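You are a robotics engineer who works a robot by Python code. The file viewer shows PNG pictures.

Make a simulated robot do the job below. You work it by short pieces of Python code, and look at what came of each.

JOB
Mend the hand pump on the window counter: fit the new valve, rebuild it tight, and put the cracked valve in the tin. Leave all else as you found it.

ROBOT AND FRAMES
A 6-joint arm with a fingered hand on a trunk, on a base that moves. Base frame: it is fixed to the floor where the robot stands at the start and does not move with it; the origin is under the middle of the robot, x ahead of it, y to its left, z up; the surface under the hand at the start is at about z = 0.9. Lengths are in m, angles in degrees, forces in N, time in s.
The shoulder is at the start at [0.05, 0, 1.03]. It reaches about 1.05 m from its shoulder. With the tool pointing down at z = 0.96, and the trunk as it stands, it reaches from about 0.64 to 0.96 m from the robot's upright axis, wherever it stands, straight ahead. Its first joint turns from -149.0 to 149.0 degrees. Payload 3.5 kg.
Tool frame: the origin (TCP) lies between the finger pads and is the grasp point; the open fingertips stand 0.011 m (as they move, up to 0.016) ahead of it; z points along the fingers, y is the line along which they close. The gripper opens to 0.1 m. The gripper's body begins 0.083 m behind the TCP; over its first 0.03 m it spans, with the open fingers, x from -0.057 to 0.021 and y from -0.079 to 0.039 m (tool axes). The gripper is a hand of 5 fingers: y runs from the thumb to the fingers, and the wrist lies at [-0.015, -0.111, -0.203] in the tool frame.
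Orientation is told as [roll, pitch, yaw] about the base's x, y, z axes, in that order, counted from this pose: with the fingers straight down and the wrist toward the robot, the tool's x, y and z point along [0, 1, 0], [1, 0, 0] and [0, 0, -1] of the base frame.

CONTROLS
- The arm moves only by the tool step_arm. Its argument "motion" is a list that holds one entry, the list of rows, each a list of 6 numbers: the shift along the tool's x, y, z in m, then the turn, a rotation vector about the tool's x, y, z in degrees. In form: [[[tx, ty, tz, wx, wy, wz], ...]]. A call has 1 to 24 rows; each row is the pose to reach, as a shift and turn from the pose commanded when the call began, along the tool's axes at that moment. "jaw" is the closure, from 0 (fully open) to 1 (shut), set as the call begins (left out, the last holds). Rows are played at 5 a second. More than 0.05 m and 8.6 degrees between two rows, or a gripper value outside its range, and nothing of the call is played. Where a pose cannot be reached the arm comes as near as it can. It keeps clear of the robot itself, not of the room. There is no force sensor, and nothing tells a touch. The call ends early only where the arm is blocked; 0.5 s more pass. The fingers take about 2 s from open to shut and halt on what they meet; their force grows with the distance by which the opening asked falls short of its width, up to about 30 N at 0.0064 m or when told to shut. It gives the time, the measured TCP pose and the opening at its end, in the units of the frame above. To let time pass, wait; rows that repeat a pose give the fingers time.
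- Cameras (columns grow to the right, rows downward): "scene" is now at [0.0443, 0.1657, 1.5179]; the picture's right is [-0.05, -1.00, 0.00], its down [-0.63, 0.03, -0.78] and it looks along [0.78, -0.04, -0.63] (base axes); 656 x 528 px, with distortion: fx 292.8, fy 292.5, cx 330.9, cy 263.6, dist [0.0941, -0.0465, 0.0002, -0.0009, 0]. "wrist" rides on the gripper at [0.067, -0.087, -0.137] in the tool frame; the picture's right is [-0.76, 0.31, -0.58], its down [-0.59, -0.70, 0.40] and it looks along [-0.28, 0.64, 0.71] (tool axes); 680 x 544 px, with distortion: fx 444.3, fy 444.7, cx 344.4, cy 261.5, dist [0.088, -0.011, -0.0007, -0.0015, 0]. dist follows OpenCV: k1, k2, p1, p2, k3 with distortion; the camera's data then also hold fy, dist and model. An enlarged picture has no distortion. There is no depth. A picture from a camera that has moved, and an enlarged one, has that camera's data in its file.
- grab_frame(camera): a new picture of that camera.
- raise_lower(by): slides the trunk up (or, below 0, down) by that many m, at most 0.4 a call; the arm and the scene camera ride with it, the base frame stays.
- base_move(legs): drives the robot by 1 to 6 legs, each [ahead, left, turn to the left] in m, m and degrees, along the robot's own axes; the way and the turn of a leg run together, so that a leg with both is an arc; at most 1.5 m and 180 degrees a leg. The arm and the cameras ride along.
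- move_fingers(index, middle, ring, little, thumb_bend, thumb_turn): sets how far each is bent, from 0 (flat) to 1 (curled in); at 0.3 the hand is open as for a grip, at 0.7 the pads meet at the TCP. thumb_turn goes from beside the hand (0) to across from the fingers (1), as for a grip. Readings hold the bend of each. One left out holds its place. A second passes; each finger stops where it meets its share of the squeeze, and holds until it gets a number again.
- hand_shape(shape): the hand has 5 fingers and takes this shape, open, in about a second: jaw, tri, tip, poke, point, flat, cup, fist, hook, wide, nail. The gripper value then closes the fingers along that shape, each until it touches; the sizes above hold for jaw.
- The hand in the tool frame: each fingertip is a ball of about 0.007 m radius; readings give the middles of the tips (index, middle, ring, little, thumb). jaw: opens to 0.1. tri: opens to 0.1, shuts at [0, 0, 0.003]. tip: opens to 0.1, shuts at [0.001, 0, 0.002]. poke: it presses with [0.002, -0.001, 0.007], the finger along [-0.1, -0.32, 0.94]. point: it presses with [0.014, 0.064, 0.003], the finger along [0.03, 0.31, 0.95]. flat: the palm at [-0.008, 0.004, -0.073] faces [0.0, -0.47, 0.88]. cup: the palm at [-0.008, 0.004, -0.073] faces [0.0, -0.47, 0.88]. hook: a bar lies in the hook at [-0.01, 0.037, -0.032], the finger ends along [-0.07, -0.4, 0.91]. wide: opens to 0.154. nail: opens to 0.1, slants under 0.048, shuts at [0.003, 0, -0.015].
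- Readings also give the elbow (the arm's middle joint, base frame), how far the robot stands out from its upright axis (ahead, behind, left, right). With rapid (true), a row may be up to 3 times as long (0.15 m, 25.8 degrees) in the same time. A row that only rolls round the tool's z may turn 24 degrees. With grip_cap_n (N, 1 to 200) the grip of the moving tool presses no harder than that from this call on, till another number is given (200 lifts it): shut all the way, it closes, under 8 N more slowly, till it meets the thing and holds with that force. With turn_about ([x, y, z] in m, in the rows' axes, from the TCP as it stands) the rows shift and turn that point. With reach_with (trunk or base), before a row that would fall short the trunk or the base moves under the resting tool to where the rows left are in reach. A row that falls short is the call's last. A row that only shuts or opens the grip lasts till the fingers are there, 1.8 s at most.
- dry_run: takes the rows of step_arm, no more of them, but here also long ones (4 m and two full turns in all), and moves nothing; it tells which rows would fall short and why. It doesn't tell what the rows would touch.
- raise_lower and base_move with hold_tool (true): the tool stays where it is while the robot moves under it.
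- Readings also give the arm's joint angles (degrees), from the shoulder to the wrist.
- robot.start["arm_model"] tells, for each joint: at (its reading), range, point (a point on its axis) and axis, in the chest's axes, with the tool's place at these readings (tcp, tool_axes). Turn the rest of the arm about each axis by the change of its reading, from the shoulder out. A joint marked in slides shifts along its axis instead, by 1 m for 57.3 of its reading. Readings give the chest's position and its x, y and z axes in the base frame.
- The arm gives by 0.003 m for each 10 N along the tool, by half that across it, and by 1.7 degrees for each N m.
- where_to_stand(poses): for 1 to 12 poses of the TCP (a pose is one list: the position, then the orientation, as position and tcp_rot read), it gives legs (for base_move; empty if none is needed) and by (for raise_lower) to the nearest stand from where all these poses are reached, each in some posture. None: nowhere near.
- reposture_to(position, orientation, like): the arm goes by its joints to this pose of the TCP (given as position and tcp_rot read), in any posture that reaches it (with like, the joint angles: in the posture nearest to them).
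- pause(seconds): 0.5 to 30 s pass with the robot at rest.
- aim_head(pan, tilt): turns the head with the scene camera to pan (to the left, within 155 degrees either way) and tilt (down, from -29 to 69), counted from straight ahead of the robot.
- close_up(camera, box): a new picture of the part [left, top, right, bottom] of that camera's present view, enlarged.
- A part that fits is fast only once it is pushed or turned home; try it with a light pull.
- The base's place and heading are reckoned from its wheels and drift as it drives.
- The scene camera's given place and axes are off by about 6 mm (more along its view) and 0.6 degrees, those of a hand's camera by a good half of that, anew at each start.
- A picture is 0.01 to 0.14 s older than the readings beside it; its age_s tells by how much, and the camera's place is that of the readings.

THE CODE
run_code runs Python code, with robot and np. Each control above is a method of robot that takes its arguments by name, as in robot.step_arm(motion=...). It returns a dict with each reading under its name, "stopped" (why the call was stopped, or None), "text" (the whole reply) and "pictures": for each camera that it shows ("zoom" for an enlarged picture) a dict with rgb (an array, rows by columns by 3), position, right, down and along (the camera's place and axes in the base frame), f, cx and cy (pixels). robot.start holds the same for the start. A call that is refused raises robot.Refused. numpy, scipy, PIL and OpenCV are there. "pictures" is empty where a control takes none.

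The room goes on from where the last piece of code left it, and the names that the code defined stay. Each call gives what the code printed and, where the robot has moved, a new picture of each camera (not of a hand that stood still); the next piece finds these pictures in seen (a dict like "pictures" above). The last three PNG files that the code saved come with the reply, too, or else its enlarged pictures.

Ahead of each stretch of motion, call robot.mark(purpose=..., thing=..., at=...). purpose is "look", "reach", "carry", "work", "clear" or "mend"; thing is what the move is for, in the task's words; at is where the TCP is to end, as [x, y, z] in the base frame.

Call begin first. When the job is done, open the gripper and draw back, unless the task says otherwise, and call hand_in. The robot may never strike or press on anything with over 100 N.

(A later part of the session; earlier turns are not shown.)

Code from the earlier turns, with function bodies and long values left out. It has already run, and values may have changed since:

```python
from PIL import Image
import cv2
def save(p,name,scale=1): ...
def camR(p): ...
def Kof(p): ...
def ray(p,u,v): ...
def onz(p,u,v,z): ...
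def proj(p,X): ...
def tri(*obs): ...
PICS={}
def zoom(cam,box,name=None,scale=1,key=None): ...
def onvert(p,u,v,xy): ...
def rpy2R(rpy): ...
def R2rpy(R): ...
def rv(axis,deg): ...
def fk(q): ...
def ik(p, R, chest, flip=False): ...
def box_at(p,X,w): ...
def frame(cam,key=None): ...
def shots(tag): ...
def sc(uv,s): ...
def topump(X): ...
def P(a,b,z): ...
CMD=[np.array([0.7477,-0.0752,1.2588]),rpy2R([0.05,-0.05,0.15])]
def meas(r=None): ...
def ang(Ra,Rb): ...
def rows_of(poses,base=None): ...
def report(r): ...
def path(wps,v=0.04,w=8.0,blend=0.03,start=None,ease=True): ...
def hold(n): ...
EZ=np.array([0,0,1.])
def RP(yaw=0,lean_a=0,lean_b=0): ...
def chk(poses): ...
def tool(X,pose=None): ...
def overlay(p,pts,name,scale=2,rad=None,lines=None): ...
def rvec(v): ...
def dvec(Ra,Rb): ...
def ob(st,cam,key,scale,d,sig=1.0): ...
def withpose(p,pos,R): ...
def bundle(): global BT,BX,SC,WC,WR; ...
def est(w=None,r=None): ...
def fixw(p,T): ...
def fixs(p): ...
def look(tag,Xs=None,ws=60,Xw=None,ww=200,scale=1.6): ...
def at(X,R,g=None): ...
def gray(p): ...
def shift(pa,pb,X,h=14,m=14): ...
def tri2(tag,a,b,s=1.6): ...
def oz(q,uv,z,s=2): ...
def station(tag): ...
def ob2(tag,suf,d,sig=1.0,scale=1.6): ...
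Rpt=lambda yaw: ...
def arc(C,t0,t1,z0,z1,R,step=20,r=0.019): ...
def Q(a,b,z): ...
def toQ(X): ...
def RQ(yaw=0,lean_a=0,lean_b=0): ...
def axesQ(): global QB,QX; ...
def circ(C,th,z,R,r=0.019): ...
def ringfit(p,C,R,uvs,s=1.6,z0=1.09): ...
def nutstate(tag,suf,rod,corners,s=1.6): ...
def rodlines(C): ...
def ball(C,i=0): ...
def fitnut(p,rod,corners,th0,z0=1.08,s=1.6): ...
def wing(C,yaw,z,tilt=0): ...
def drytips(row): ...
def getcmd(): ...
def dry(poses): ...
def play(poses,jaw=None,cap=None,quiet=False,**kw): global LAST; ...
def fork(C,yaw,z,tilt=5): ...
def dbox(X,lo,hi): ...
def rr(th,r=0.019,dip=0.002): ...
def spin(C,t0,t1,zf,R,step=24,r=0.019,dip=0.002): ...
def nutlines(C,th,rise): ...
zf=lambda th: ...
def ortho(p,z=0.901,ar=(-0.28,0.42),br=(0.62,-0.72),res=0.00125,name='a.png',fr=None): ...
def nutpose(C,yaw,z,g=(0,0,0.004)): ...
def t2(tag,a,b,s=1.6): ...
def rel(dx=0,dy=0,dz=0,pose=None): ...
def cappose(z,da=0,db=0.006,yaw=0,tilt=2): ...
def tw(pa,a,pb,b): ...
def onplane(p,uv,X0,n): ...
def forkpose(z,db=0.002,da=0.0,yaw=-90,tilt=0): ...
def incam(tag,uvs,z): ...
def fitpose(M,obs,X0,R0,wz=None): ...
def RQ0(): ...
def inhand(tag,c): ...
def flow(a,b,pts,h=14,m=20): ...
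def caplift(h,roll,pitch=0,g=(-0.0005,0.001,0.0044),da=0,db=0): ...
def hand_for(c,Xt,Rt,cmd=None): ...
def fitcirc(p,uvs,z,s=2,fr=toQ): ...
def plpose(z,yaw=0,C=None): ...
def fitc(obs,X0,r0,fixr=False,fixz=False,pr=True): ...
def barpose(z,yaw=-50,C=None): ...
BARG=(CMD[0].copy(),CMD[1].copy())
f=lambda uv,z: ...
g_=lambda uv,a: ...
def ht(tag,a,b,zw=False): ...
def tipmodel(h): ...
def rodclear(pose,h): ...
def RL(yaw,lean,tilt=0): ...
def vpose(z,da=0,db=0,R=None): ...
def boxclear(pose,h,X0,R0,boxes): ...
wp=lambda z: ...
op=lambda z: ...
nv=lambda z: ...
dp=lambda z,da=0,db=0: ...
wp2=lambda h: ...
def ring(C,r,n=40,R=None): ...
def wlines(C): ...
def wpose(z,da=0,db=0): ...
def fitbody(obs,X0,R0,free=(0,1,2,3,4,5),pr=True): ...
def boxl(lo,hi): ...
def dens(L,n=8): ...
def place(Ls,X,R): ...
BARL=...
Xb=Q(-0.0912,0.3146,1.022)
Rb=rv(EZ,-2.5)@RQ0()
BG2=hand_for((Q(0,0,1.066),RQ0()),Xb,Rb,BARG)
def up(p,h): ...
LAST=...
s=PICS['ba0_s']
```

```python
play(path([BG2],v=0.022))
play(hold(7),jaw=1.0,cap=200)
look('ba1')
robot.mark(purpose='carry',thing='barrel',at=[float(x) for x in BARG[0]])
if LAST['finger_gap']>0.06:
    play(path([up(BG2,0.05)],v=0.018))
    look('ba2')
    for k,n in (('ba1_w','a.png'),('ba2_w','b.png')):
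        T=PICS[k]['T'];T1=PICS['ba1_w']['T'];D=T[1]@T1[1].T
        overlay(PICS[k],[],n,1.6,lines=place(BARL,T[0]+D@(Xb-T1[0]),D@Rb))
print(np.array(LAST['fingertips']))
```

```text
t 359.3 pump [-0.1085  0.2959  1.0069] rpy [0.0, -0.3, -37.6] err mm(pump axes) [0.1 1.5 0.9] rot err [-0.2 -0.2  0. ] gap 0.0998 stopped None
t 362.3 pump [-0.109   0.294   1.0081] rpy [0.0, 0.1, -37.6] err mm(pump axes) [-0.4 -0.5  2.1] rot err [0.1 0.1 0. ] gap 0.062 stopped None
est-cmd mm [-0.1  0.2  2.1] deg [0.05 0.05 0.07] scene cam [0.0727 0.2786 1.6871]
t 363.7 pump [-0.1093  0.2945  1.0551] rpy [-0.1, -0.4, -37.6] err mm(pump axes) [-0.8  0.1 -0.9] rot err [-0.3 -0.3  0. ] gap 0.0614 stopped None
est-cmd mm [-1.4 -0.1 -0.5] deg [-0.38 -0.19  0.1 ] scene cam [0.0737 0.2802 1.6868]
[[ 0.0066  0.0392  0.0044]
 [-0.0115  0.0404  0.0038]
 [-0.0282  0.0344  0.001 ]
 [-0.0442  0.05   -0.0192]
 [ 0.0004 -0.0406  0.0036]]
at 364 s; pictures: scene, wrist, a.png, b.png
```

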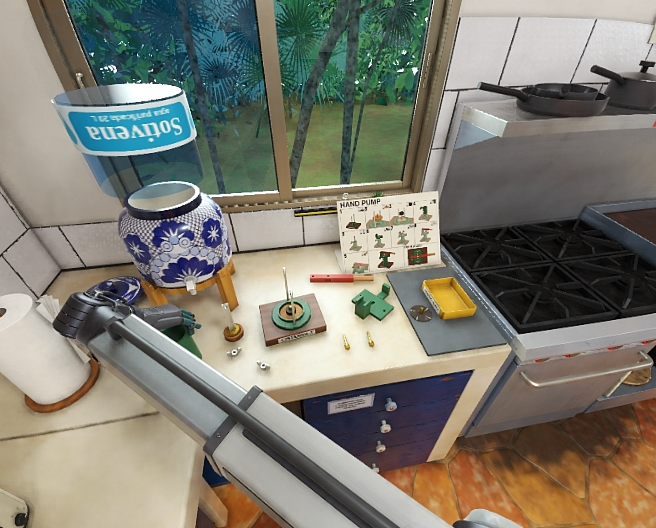

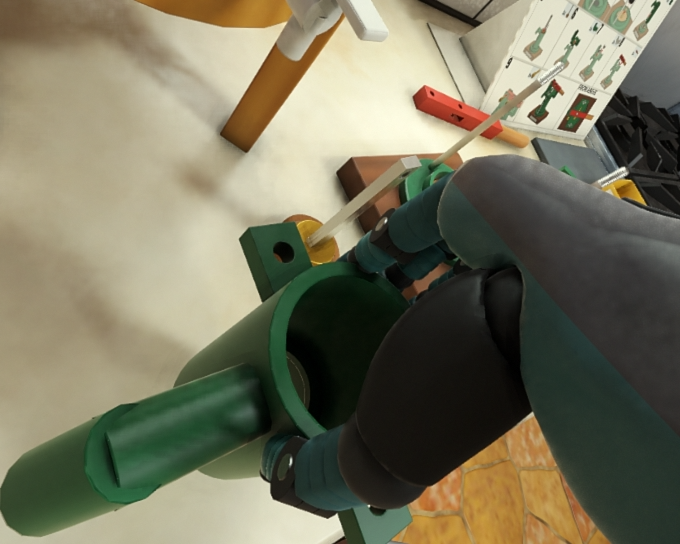

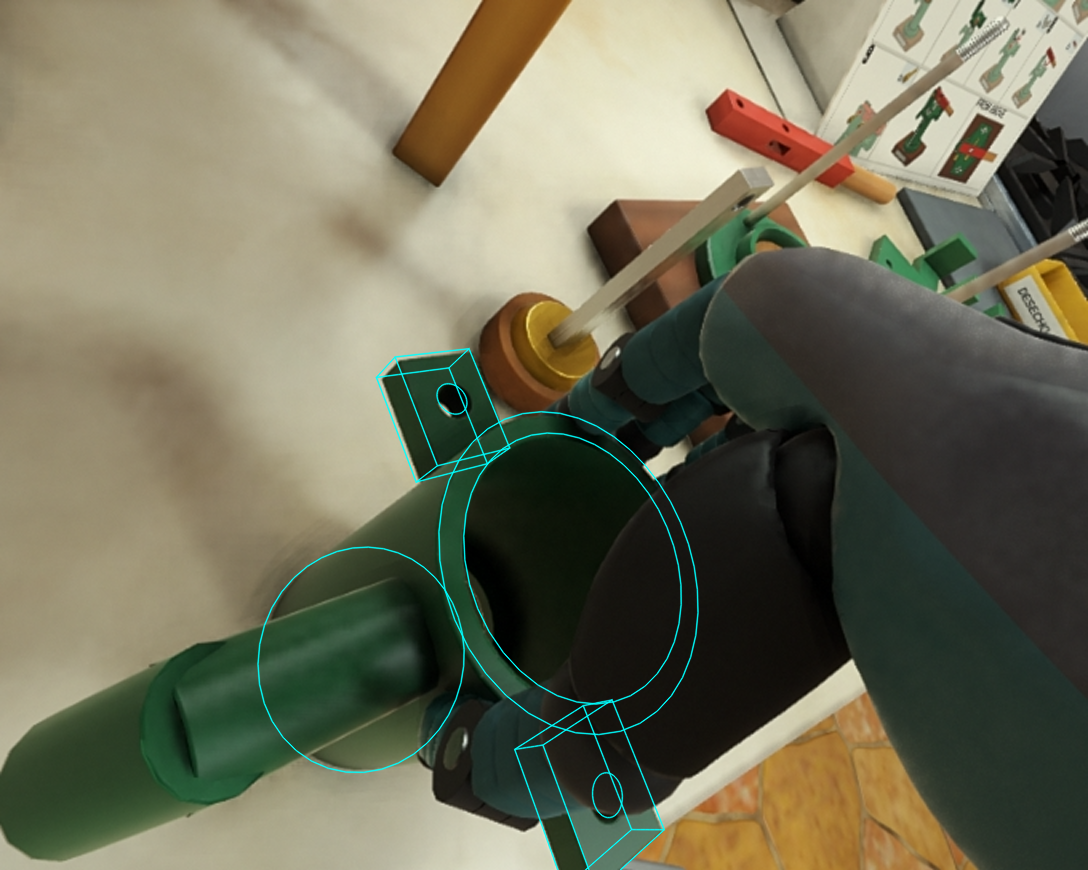

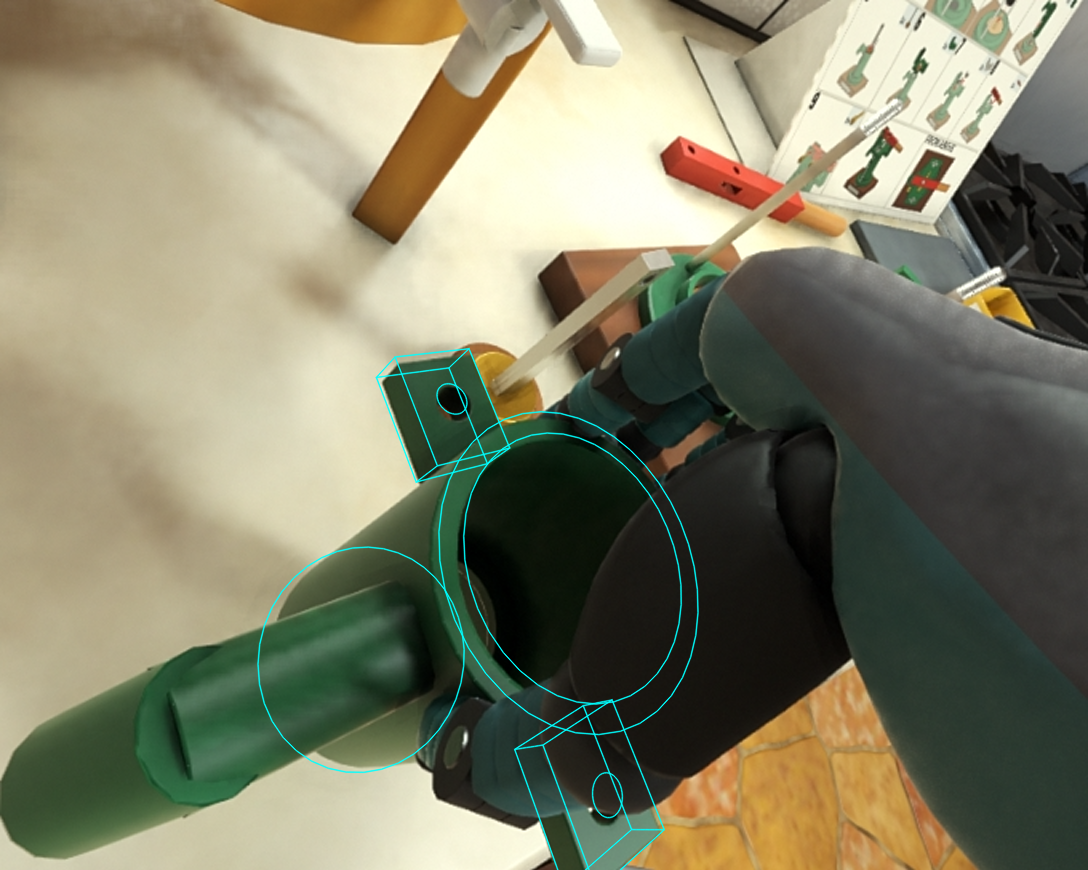

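```python
def wz(tag,box,name,scale=1.6):
    q=zoom('wrist',box,name,scale);b=PICS[tag+'_w'];key=tag+'_wz'+name[0]
    PICS[key]=dict(fixw(q,b['T']),raw=q,T=b['T'],cmd=b['cmd']);return PICS[key]
wz('ba2',[170,200,470,440],'a.png');wz('ba2',[170,384,420,544],'b.png')
Image.fromarray(cv2.resize(np.ascontiguousarray(PICS['ba2_w']['rgb']).astype(np.uint8),None,fx=1.6,fy=1.6,interpolation=cv2.INTER_CUBIC)).save('c.png')
```

```text
at 364 s; pictures: a.png, b.png, c.png
```

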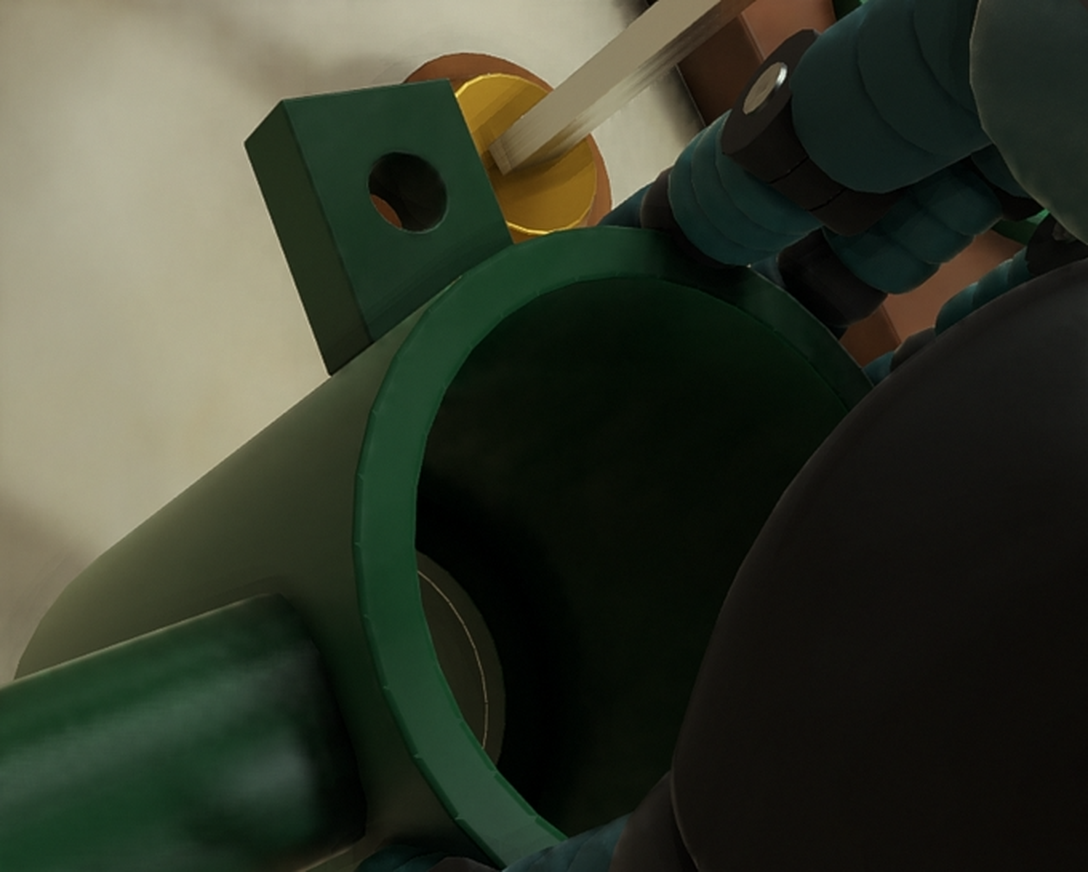

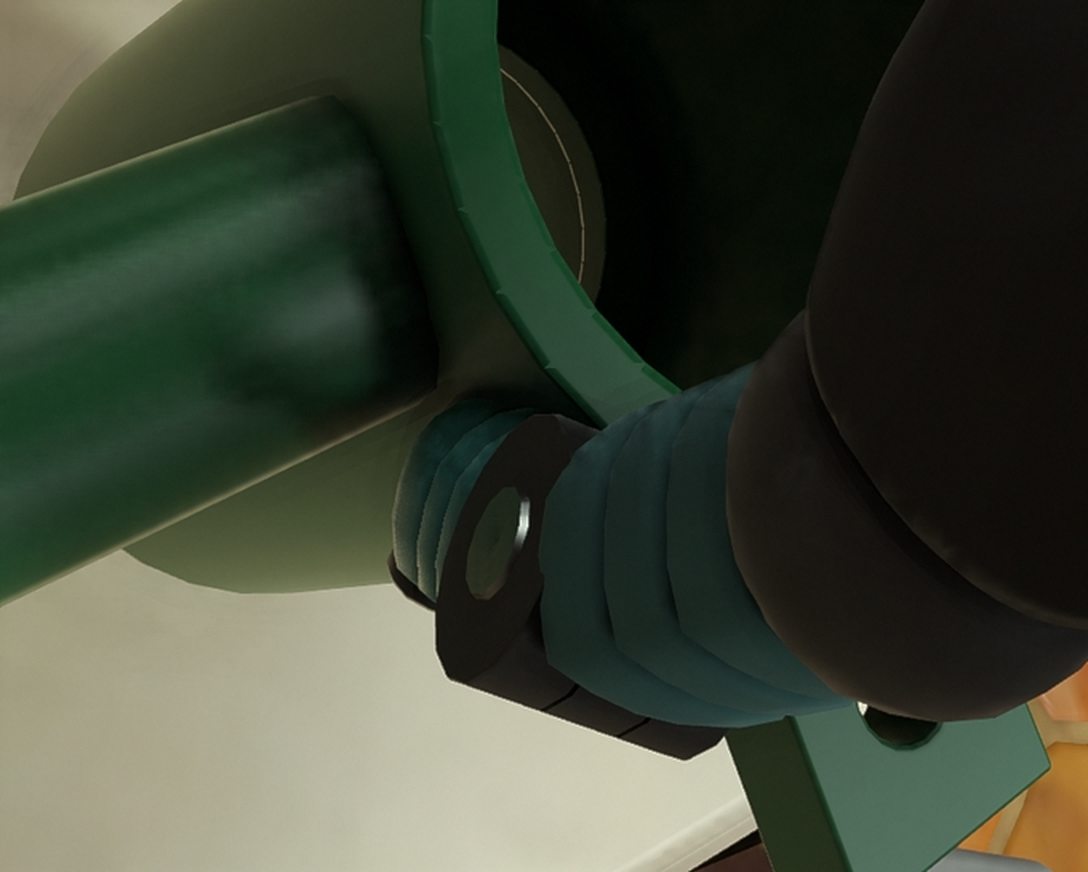

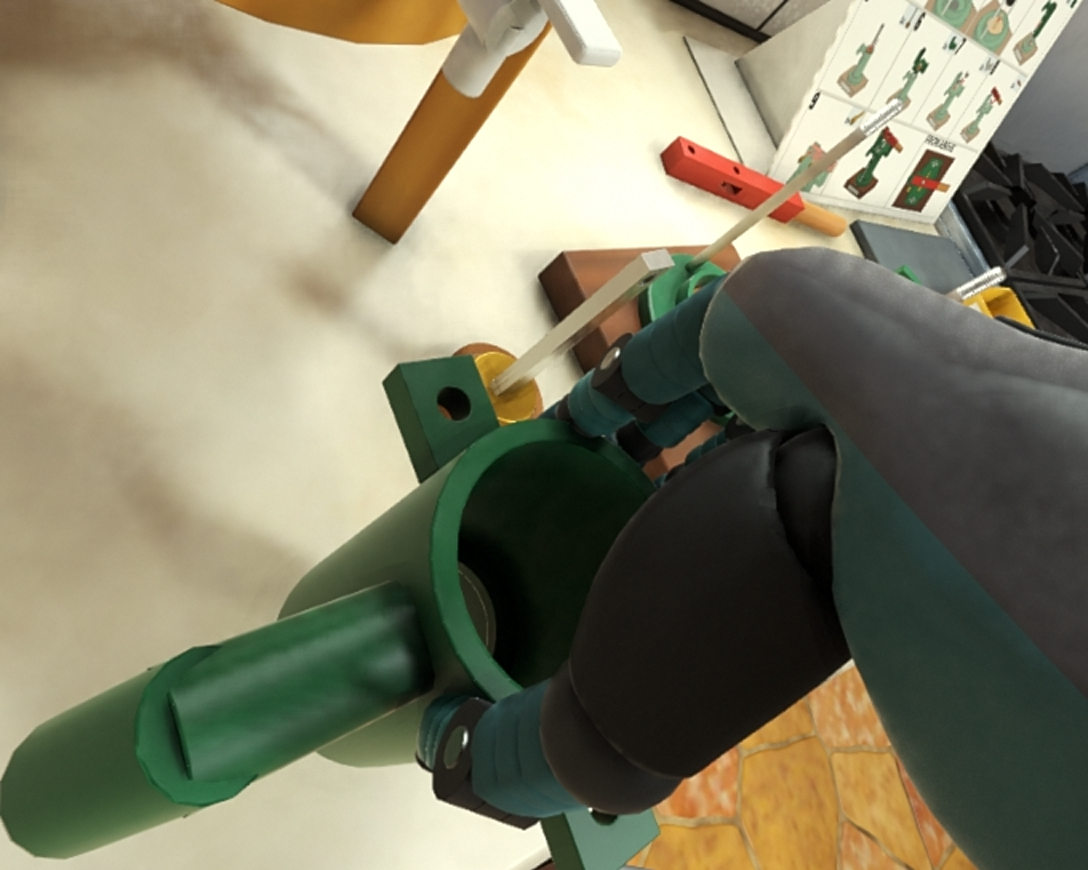

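```python
oa=(PICS['ba2_wza'],1.6,[('p',(.052,0,-.024),(408,191)),('p',(.0655,.0115,-.024),(283,100)),('p',(.0655,-.0115,-.024),(449,81)),('p',(.0655,.0115,-.036),(245,144)),
 ('c',(0,0,0),.0367,[(354,540),(370,420),(430,305),(520,243),(600,227),(380,680),(455,822),(830,335)]),('c',(0,0,0),.031,[(415,520),(440,390),(520,305),(630,277),(440,665),(530,800),(800,357)]),('c',(0,0,-.121),.0367,[(17,670),(50,610)])])
ob=(PICS['ba2_wzb'],1.6,[('p',(-.0655,-.0115,-.024),(1050,767)),('c',(-.052,0,-.024),.005,[(905,749),(868,725),(938,728)]),('l',(-.035,.0115,-.024),(-.066,.0115,-.024),[(790,718),(848,868)]),('c',(0,0,-.121),.0367,[(123,550),(190,582),(250,593),(20,185),(55,115)])])
c2=fitbody([oa,ob],Xb+0.048*EZ,Rb)
overlay(PICS['ba2_wza'],[],'a.png',1.6,lines=place(BARL,*c2));overlay(PICS['ba2_wzb'],[],'b.png',1.6,lines=place(BARL,*c2))
```

```text
Q [-0.0939  0.3152  1.0677] P [-0.1143  0.2914  1.0677] rot about a,b,z (Q) [-2.9  -0.38 -3.02] res mm max/rms 0.55 0.22
at 364 s; pictures: a.png, b.png
```

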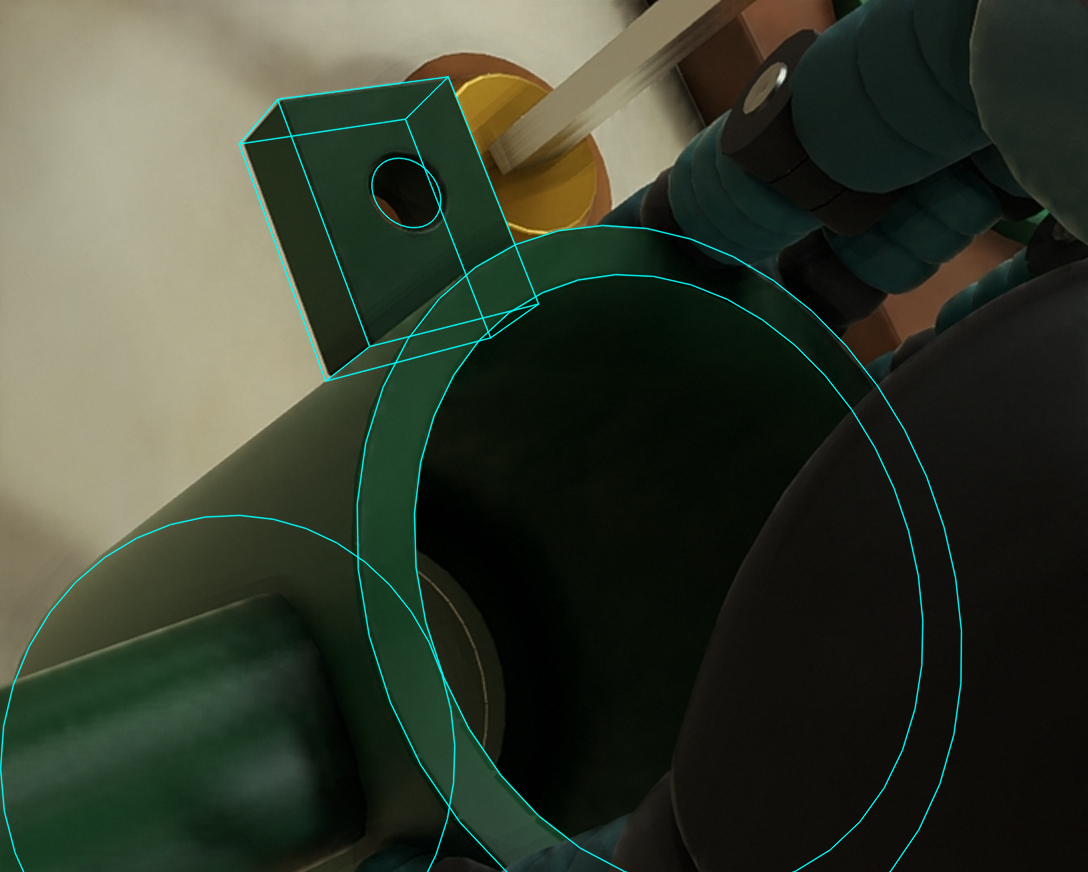

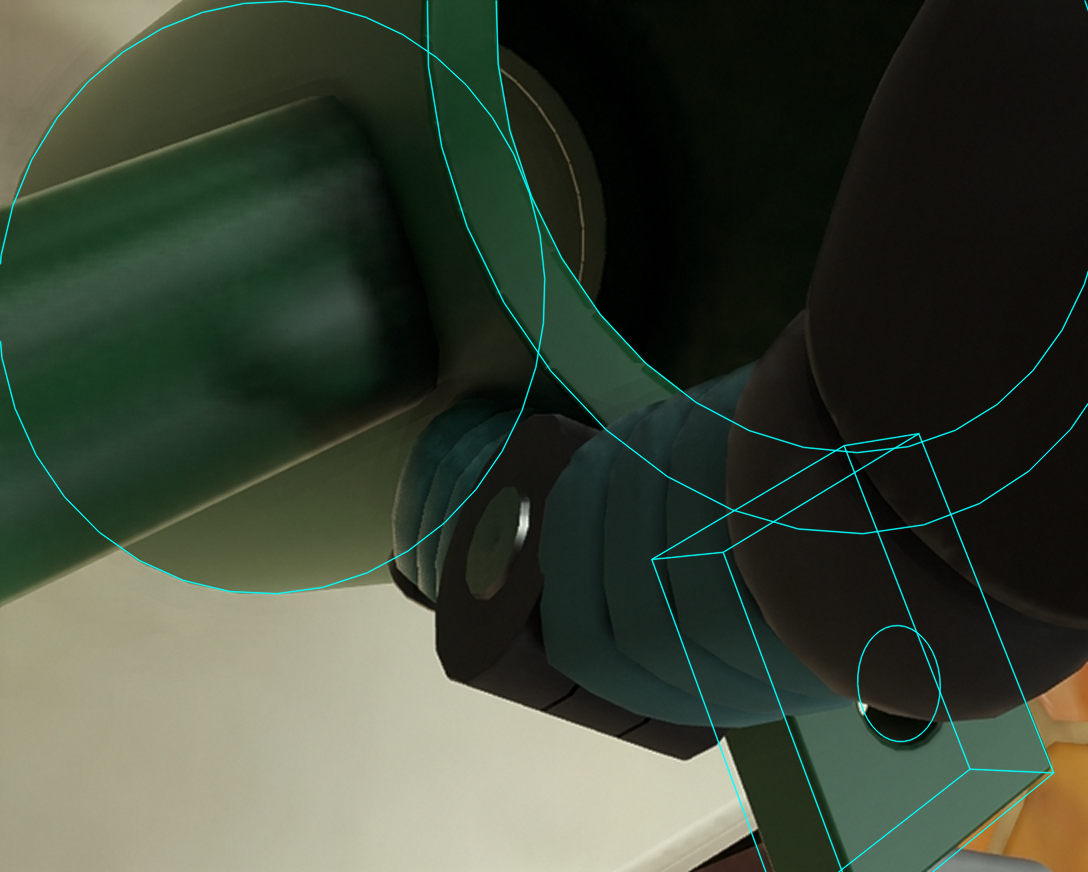

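```python
C2=(CMD[0].copy(),CMD[1].copy())
RB=rv(EZ,-0.3)@RQ0()
def barh(a,b,z,c=None,cmd=None,R=None): return hand_for(c or c2,Q(a,b,z),RB if R is None else R,cmd or C2)
pp=path([barh(-0.092,0.312,1.195),barh(-0.02,0.17,1.205),barh(0,0.07,1.195),barh(0,-0.0005,1.185),barh(0,-0.0005,1.142)],v=0.028,w=5,blend=[0.05,0.05,0.03,0.02])
for p in pp: print(toQ(p[0]))
play(pp)
look('ba3')
wz('ba3',[170,200,470,440],'a.png');wz('ba3',[170,384,420,544],'b.png')
```

```text
[-0.0875  0.3171  1.071 ]
[-0.0872  0.3166  1.0982]
[-0.0868  0.3161  1.1254]
[-0.0855  0.3136  1.1524]
[-0.0789  0.3009  1.175 ]
[-0.0677  0.2788  1.1855]
[-0.0554  0.2546  1.1876]
[-0.0431  0.2303  1.1894]
[-0.031   0.206   1.1909]
[-0.0205  0.1809  1.1915]
[-0.0119  0.1551  1.1908]
[-0.0052  0.1287  1.1889]
[0.0001 0.1022 1.1863]
[0.0042 0.0754 1.1834]
[0.0059 0.0485 1.1799]
[0.0059 0.0215 1.1761]
[0.0059 0.003  1.1589]
[0.0059 0.0026 1.1399]
[0.0059 0.0026 1.1304]
t 368.6 pump [ 0.0257 -0.0048  1.1305] rpy [1.4, 2.5, -34.9] err mm(pump axes) [-2.1 -0.4  0.1] rot err [-0.1  0.1 -0. ] gap 0.0597 stopped None
est-cmd mm [-2.3 -0.  -0.3] deg [-0.08  0.11  0.07] scene cam [0.0746 0.2786 1.687 ]
at 369 s; pictures: scene, wrist, a.png, b.png
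```

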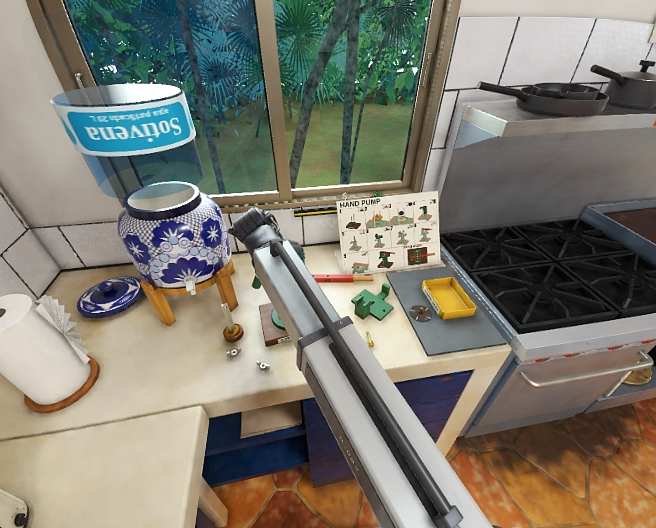

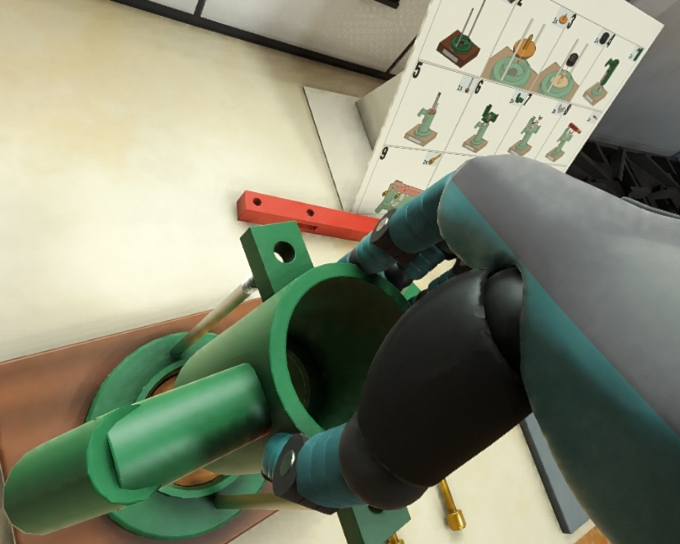

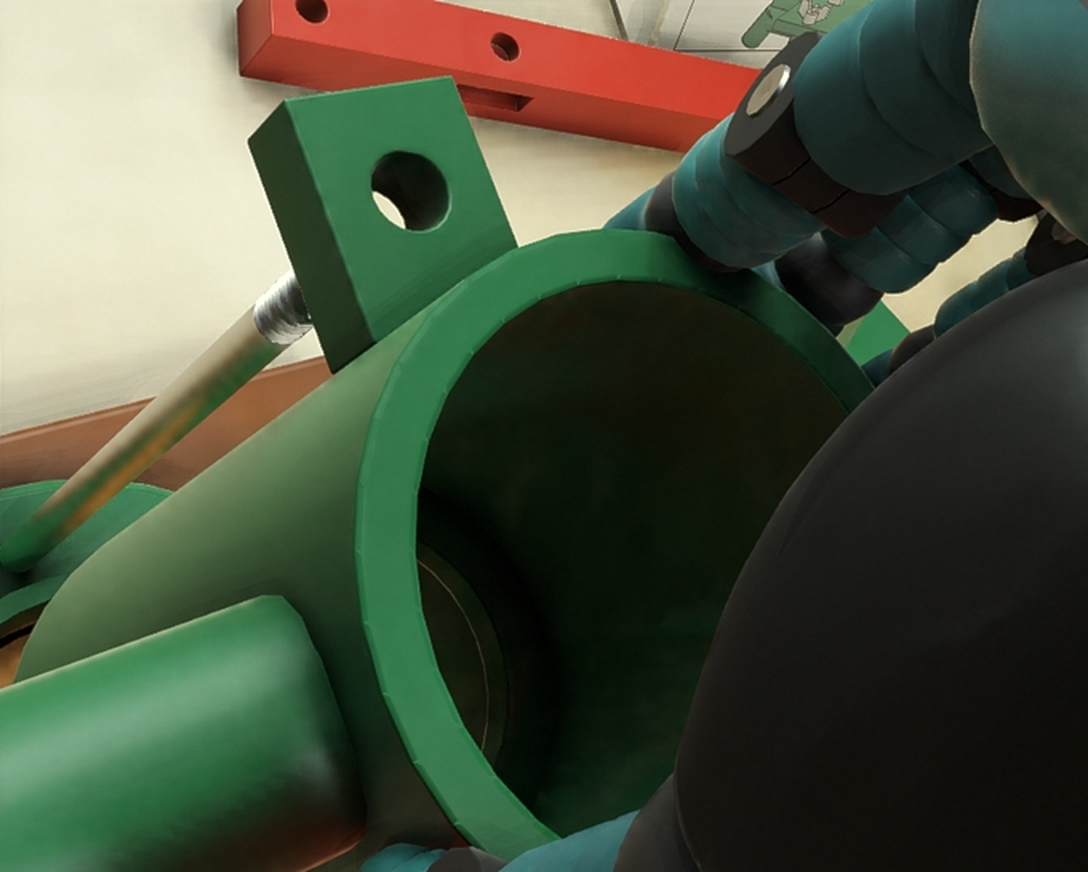

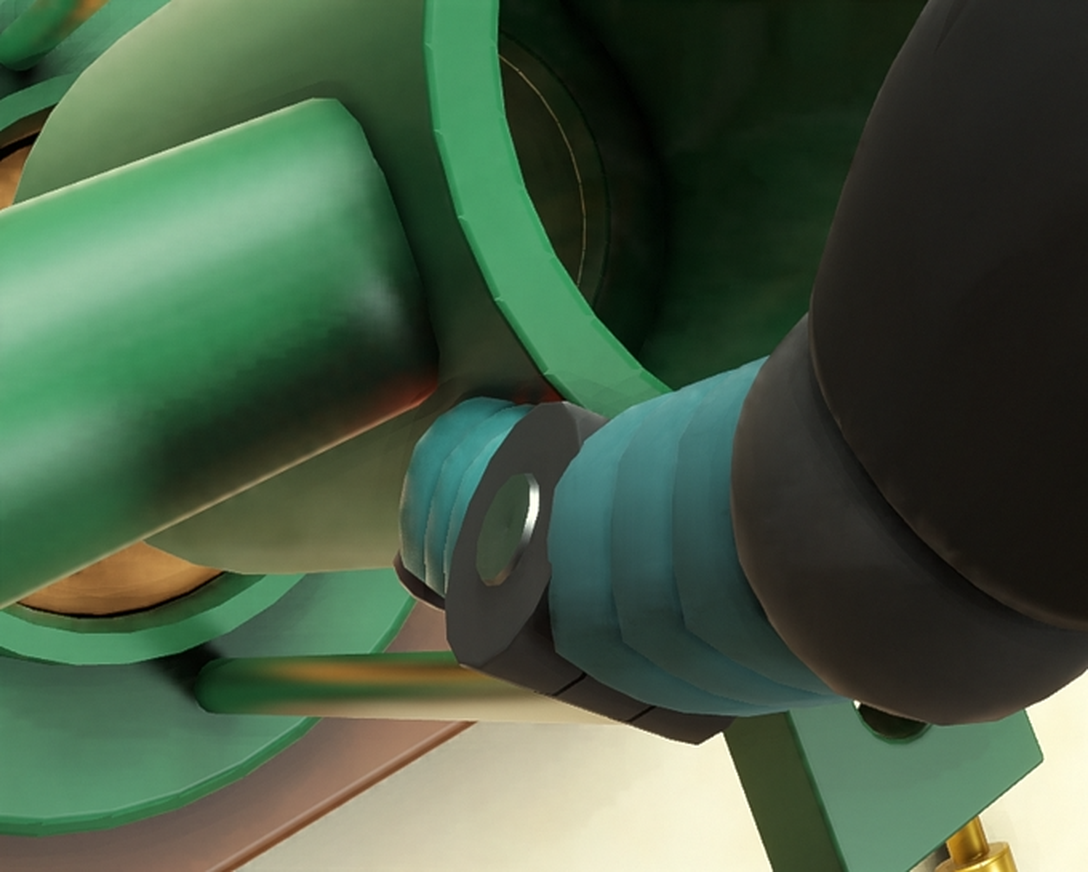

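```python
oa=(PICS['ba3_wza'],1.6,[('p',(.052,0,-.024),(411,190)),('p',(.0655,.0115,-.024),(286,100)),('p',(.0655,-.0115,-.024),(453,76)),('p',(.0655,.0115,-.036),(248,143)),
 ('c',(0,0,0),.0367,[(354,540),(372,420),(432,308),(520,247),(600,229),(382,690),(452,820),(830,335)]),('c',(0,0,0),.031,[(416,520),(440,392),(520,310),(630,281),(440,665),(530,803),(800,357)]),('c',(0,0,-.121),.0367,[(17,670),(52,603),(75,572)])])
ob=(PICS['ba3_wzb'],1.6,[('p',(-.0655,-.0115,-.024),(1043,759)),('c',(-.052,0,-.024),.005,[(898,741),(862,718),(928,728)]),('l',(-.035,.0115,-.024),(-.066,.0115,-.024),[(786,714),(847,868)]),('c',(0,0,-.121),.0367,[(145,543),(200,565),(260,575),(18,190),(55,108)])])
c3=fitbody([oa,ob],Q(0,0,1.142),RQ0());C3=(CMD[0].copy(),CMD[1].copy())
pa=(PICS['ba3_wza'],1.6,[('l',(.052,0,.95),(.052,0,1.09),[(60,513),(270,328)])])
pb=(PICS['ba3_wzb'],1.6,[('l',(-.052,0,.95),(-.052,0,1.09),[(230,686.5),(450,685.5)]),('c',(0,0,.9545),.040,[(20,613),(100,631),(180,615)])])
def shiftobs(o,dz): return (o[0],o[1],[(it[0],np.array(it[1])-[0,0,dz],*( (np.array(it[2])-[0,0,dz],it[3]) if it[0]=='l' else it[2:])) for it in o[2]])
pm=fitbody([shiftobs(pa,1.0),shiftobs(pb,1.0)],Q(0,0,1.0),RQ0(),(0,1,5))
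def rodl(a): return [ring((a,0,z-1),.003) for z in (.943,1.0785,1.0965)]+[np.array([(a,0,-.057),(a,0,.0965)])]
PUMPL=rodl(.052)+rodl(-.052)+[ring((0,0,-.0455),.040),ring((0,0,-.0455),.044)]
for k,n in (('ba3_wza','a.png'),('ba3_wzb','b.png')): overlay(PICS[k],[],n,1.6,lines=place(BARL+[ring((a,0,-.036),.005) for a in(-.052,.052)],*c3)+place(PUMPL,*pm))
for a in (-.052,.052): print(toQ(c3[0]+c3[1]@[a,0,-.036]),toQ(pm[0]+pm[1]@[a,0,.0965]))
```

```text
Q [-0.001  -0.0008  1.1412] P [ 0.0213 -0.0087  1.1412] rot about a,b,z (Q) [-0.1  -0.58 -0.11] res mm max/rms 0.64 0.25
Q [-0.0013 -0.0005  1.    ] P [ 0.021  -0.0085  1.    ] rot about a,b,z (Q) [ 0.    0.   -1.92] res mm max/rms 0.35 0.21
[-0.0526 -0.0008  1.1047] [-0.0533  0.0012  1.0965]
[ 0.0514 -0.001   1.1058] [ 0.0507 -0.0023  1.0965]
at 369 s; pictures: a.png, b.png
```

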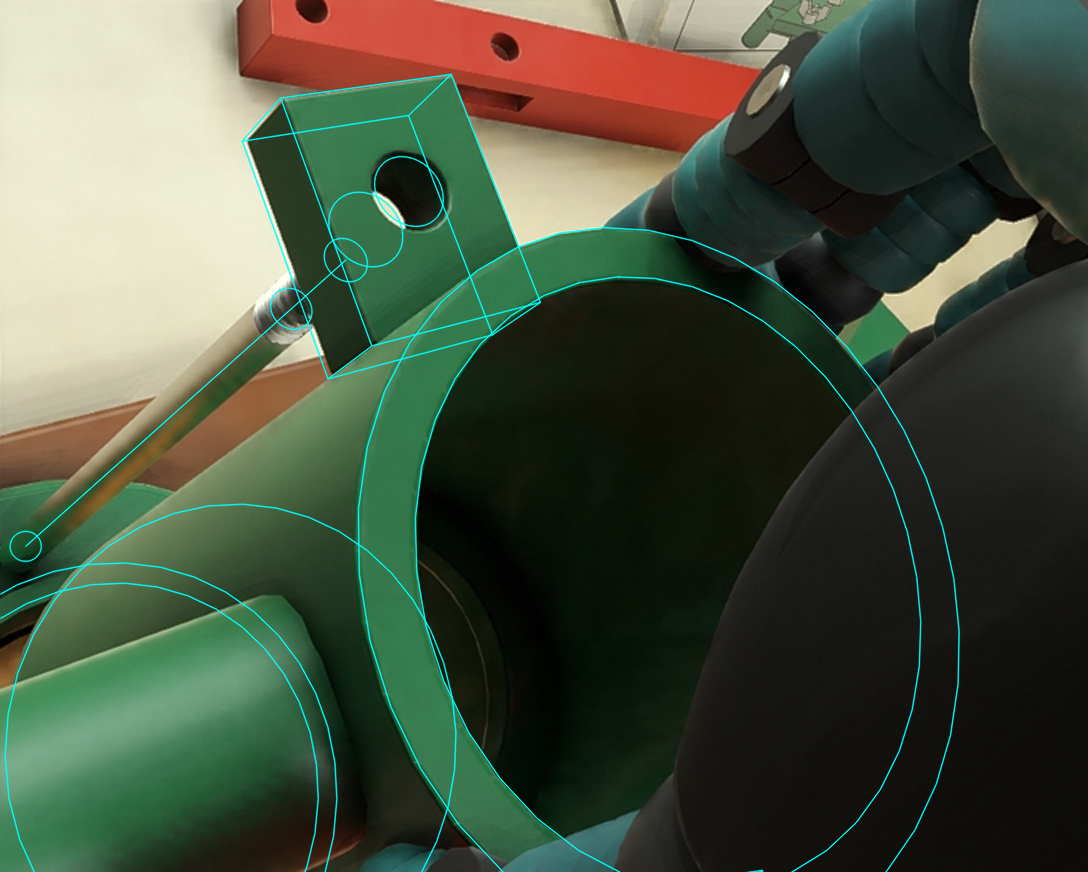

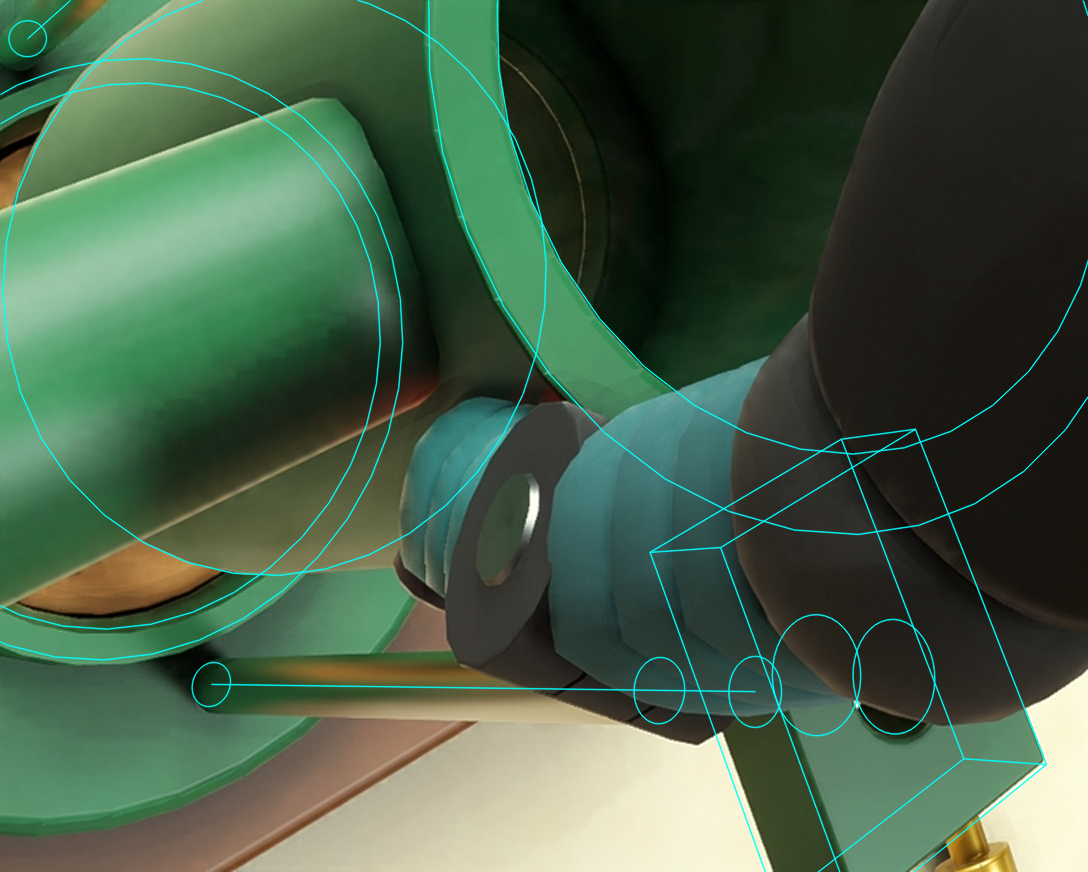

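```python
def crop(p,box,name,s=4):
    im=np.ascontiguousarray(p['rgb']).astype(np.uint8)[box[1]:box[3],box[0]:box[2]];Image.fromarray(cv2.resize(im,None,fx=s,fy=s,interpolation=cv2.INTER_CUBIC)).save(name)
oh=(PICS['b2_w'],1.6,[('p',(.0655,.0115,-.024),(404,355)),('p',(.0655,-.0115,-.024),(477,347)),('p',(.0655,.0115,-.036),(388,373)),('p',(-.0655,-.0115,-.024),(667,830)),
 ('c',(0,0,0),.0367,[(440,540),(465,452),(545,413),(498,690)]),('c',(0,0,0),.031,[(468,540),(500,455),(560,433),(520,672)]),('c',(0,0,-.121),.0367,[(360,767),(325,755)])])
ch=fitbody([oh],Q(0,0,1.066),RQ0())
ch=fitbody([oh],Q(0,0,1.066),RQ0(),(0,1,5))
pm=fitbody([shiftobs(pa,1.0),shiftobs(pb,1.0)],Q(0,0,1.0),rv(EZ,-0.4)@RQ0(),(0,1))
for a in (-.052,.052): print(toQ(c3[0]+c3[1]@[a,0,-.036]),toQ(pm[0]+pm[1]@[a,0,.0965]),toQ(ch[0]+ch[1]@[a,0,-.036]))
overlay(PICS['b2_w'],[],'a.png',1.6,lines=place(BARL,*ch)+place(PUMPL,*pm))
overlay(PICS['ba3_w'],[],'b.png',1.6,lines=place(PUMPL,*pm)+[ring(pm[0]+[0,0,-0.057],0.066)])
```

```text
Q [-0.0009  0.0009  1.0665] P [ 0.0212 -0.007   1.0665] rot about a,b,z (Q) [-1.15 -0.07 -0.56] res mm max/rms 0.6 0.28
Q [-0.0006  0.0005  1.066 ] P [ 0.0215 -0.0073  1.066 ] rot about a,b,z (Q) [ 0.   0.  -0.8] res mm max/rms 1.32 0.52
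Q [-0.0018 -0.0008  1.    ] P [ 0.0206 -0.0088  1.    ] rot about a,b,z (Q) [ 0.   0.  -0.4] res mm max/rms 0.7 0.36
[-0.0526 -0.0008  1.1047] [-0.0538 -0.0005  1.0965] [-0.0526  0.0012  1.03  ]
[ 0.0514 -0.001   1.1058] [ 0.0502 -0.0012  1.0965] [ 0.0513 -0.0002  1.03  ]
at 369 s; pictures: a.png, b.png
```

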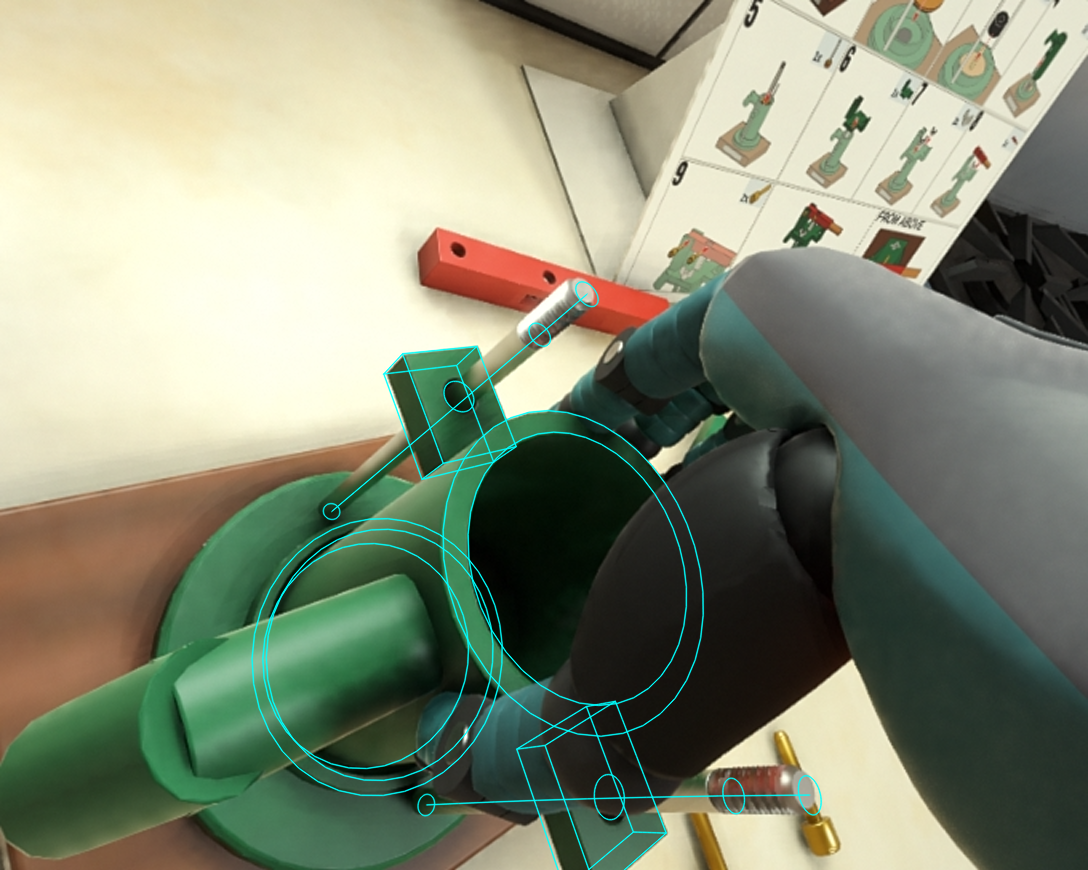

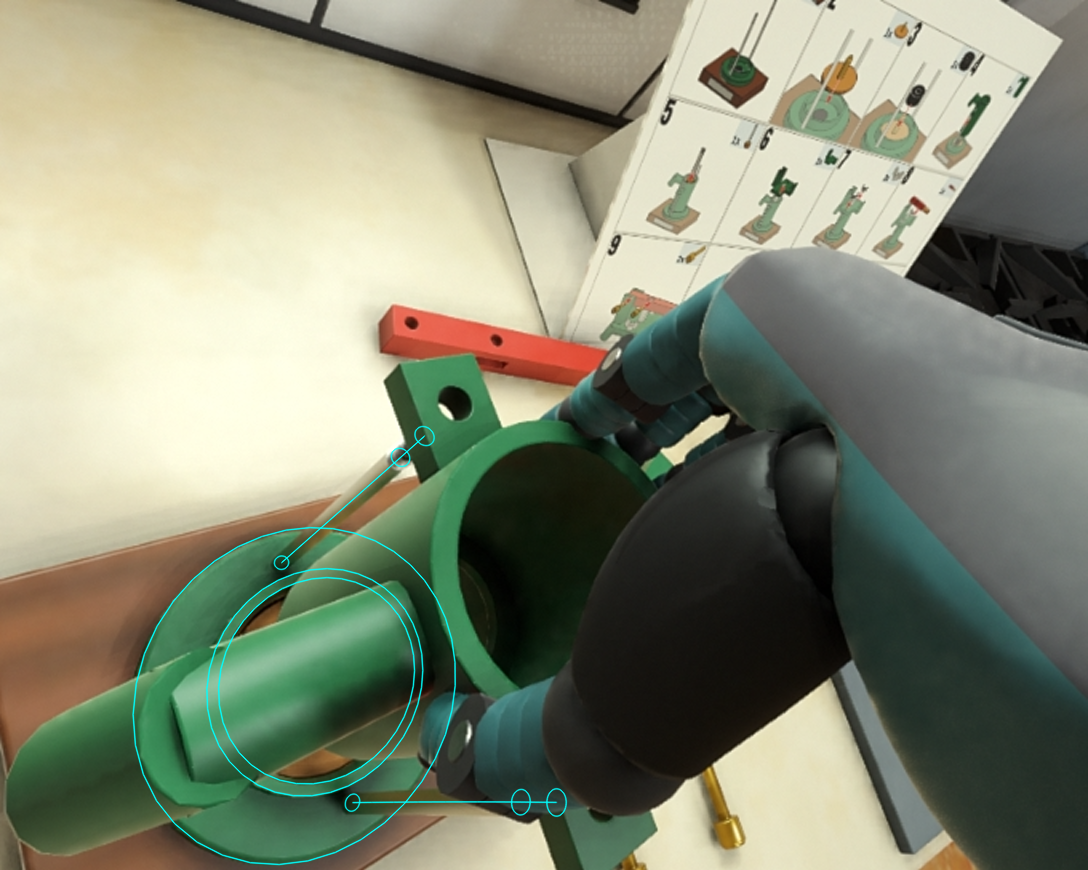

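```python
RB=rv(EZ,-0.8)@RQ0()
def barh3(z,a=-0.0014,b=-0.0001): return hand_for(c3,Q(a,b,z),RB,C3)
play(path([barh3(1.137),barh3(1.118)],v=0.006,blend=0))
look('ba4')
wz('ba4',[170,200,470,440],'a.png');wz('ba4',[170,384,420,544],'b.png');
```

```text
t 370.1 pump [ 0.0272 -0.0045  1.1072] rpy [0.9, 2.8, -35.3] err mm(pump axes) [ 0.  -0.7  0.1] rot err [-0.3  0.   0.3] gap 0.0597 stopped None
est-cmd mm [-0.5 -0.  -0. ] deg [-0.27  0.08  0.34] scene cam [0.0746 0.2785 1.687 ]
at 370 s; pictures: scene, wrist, a.png, b.png
```

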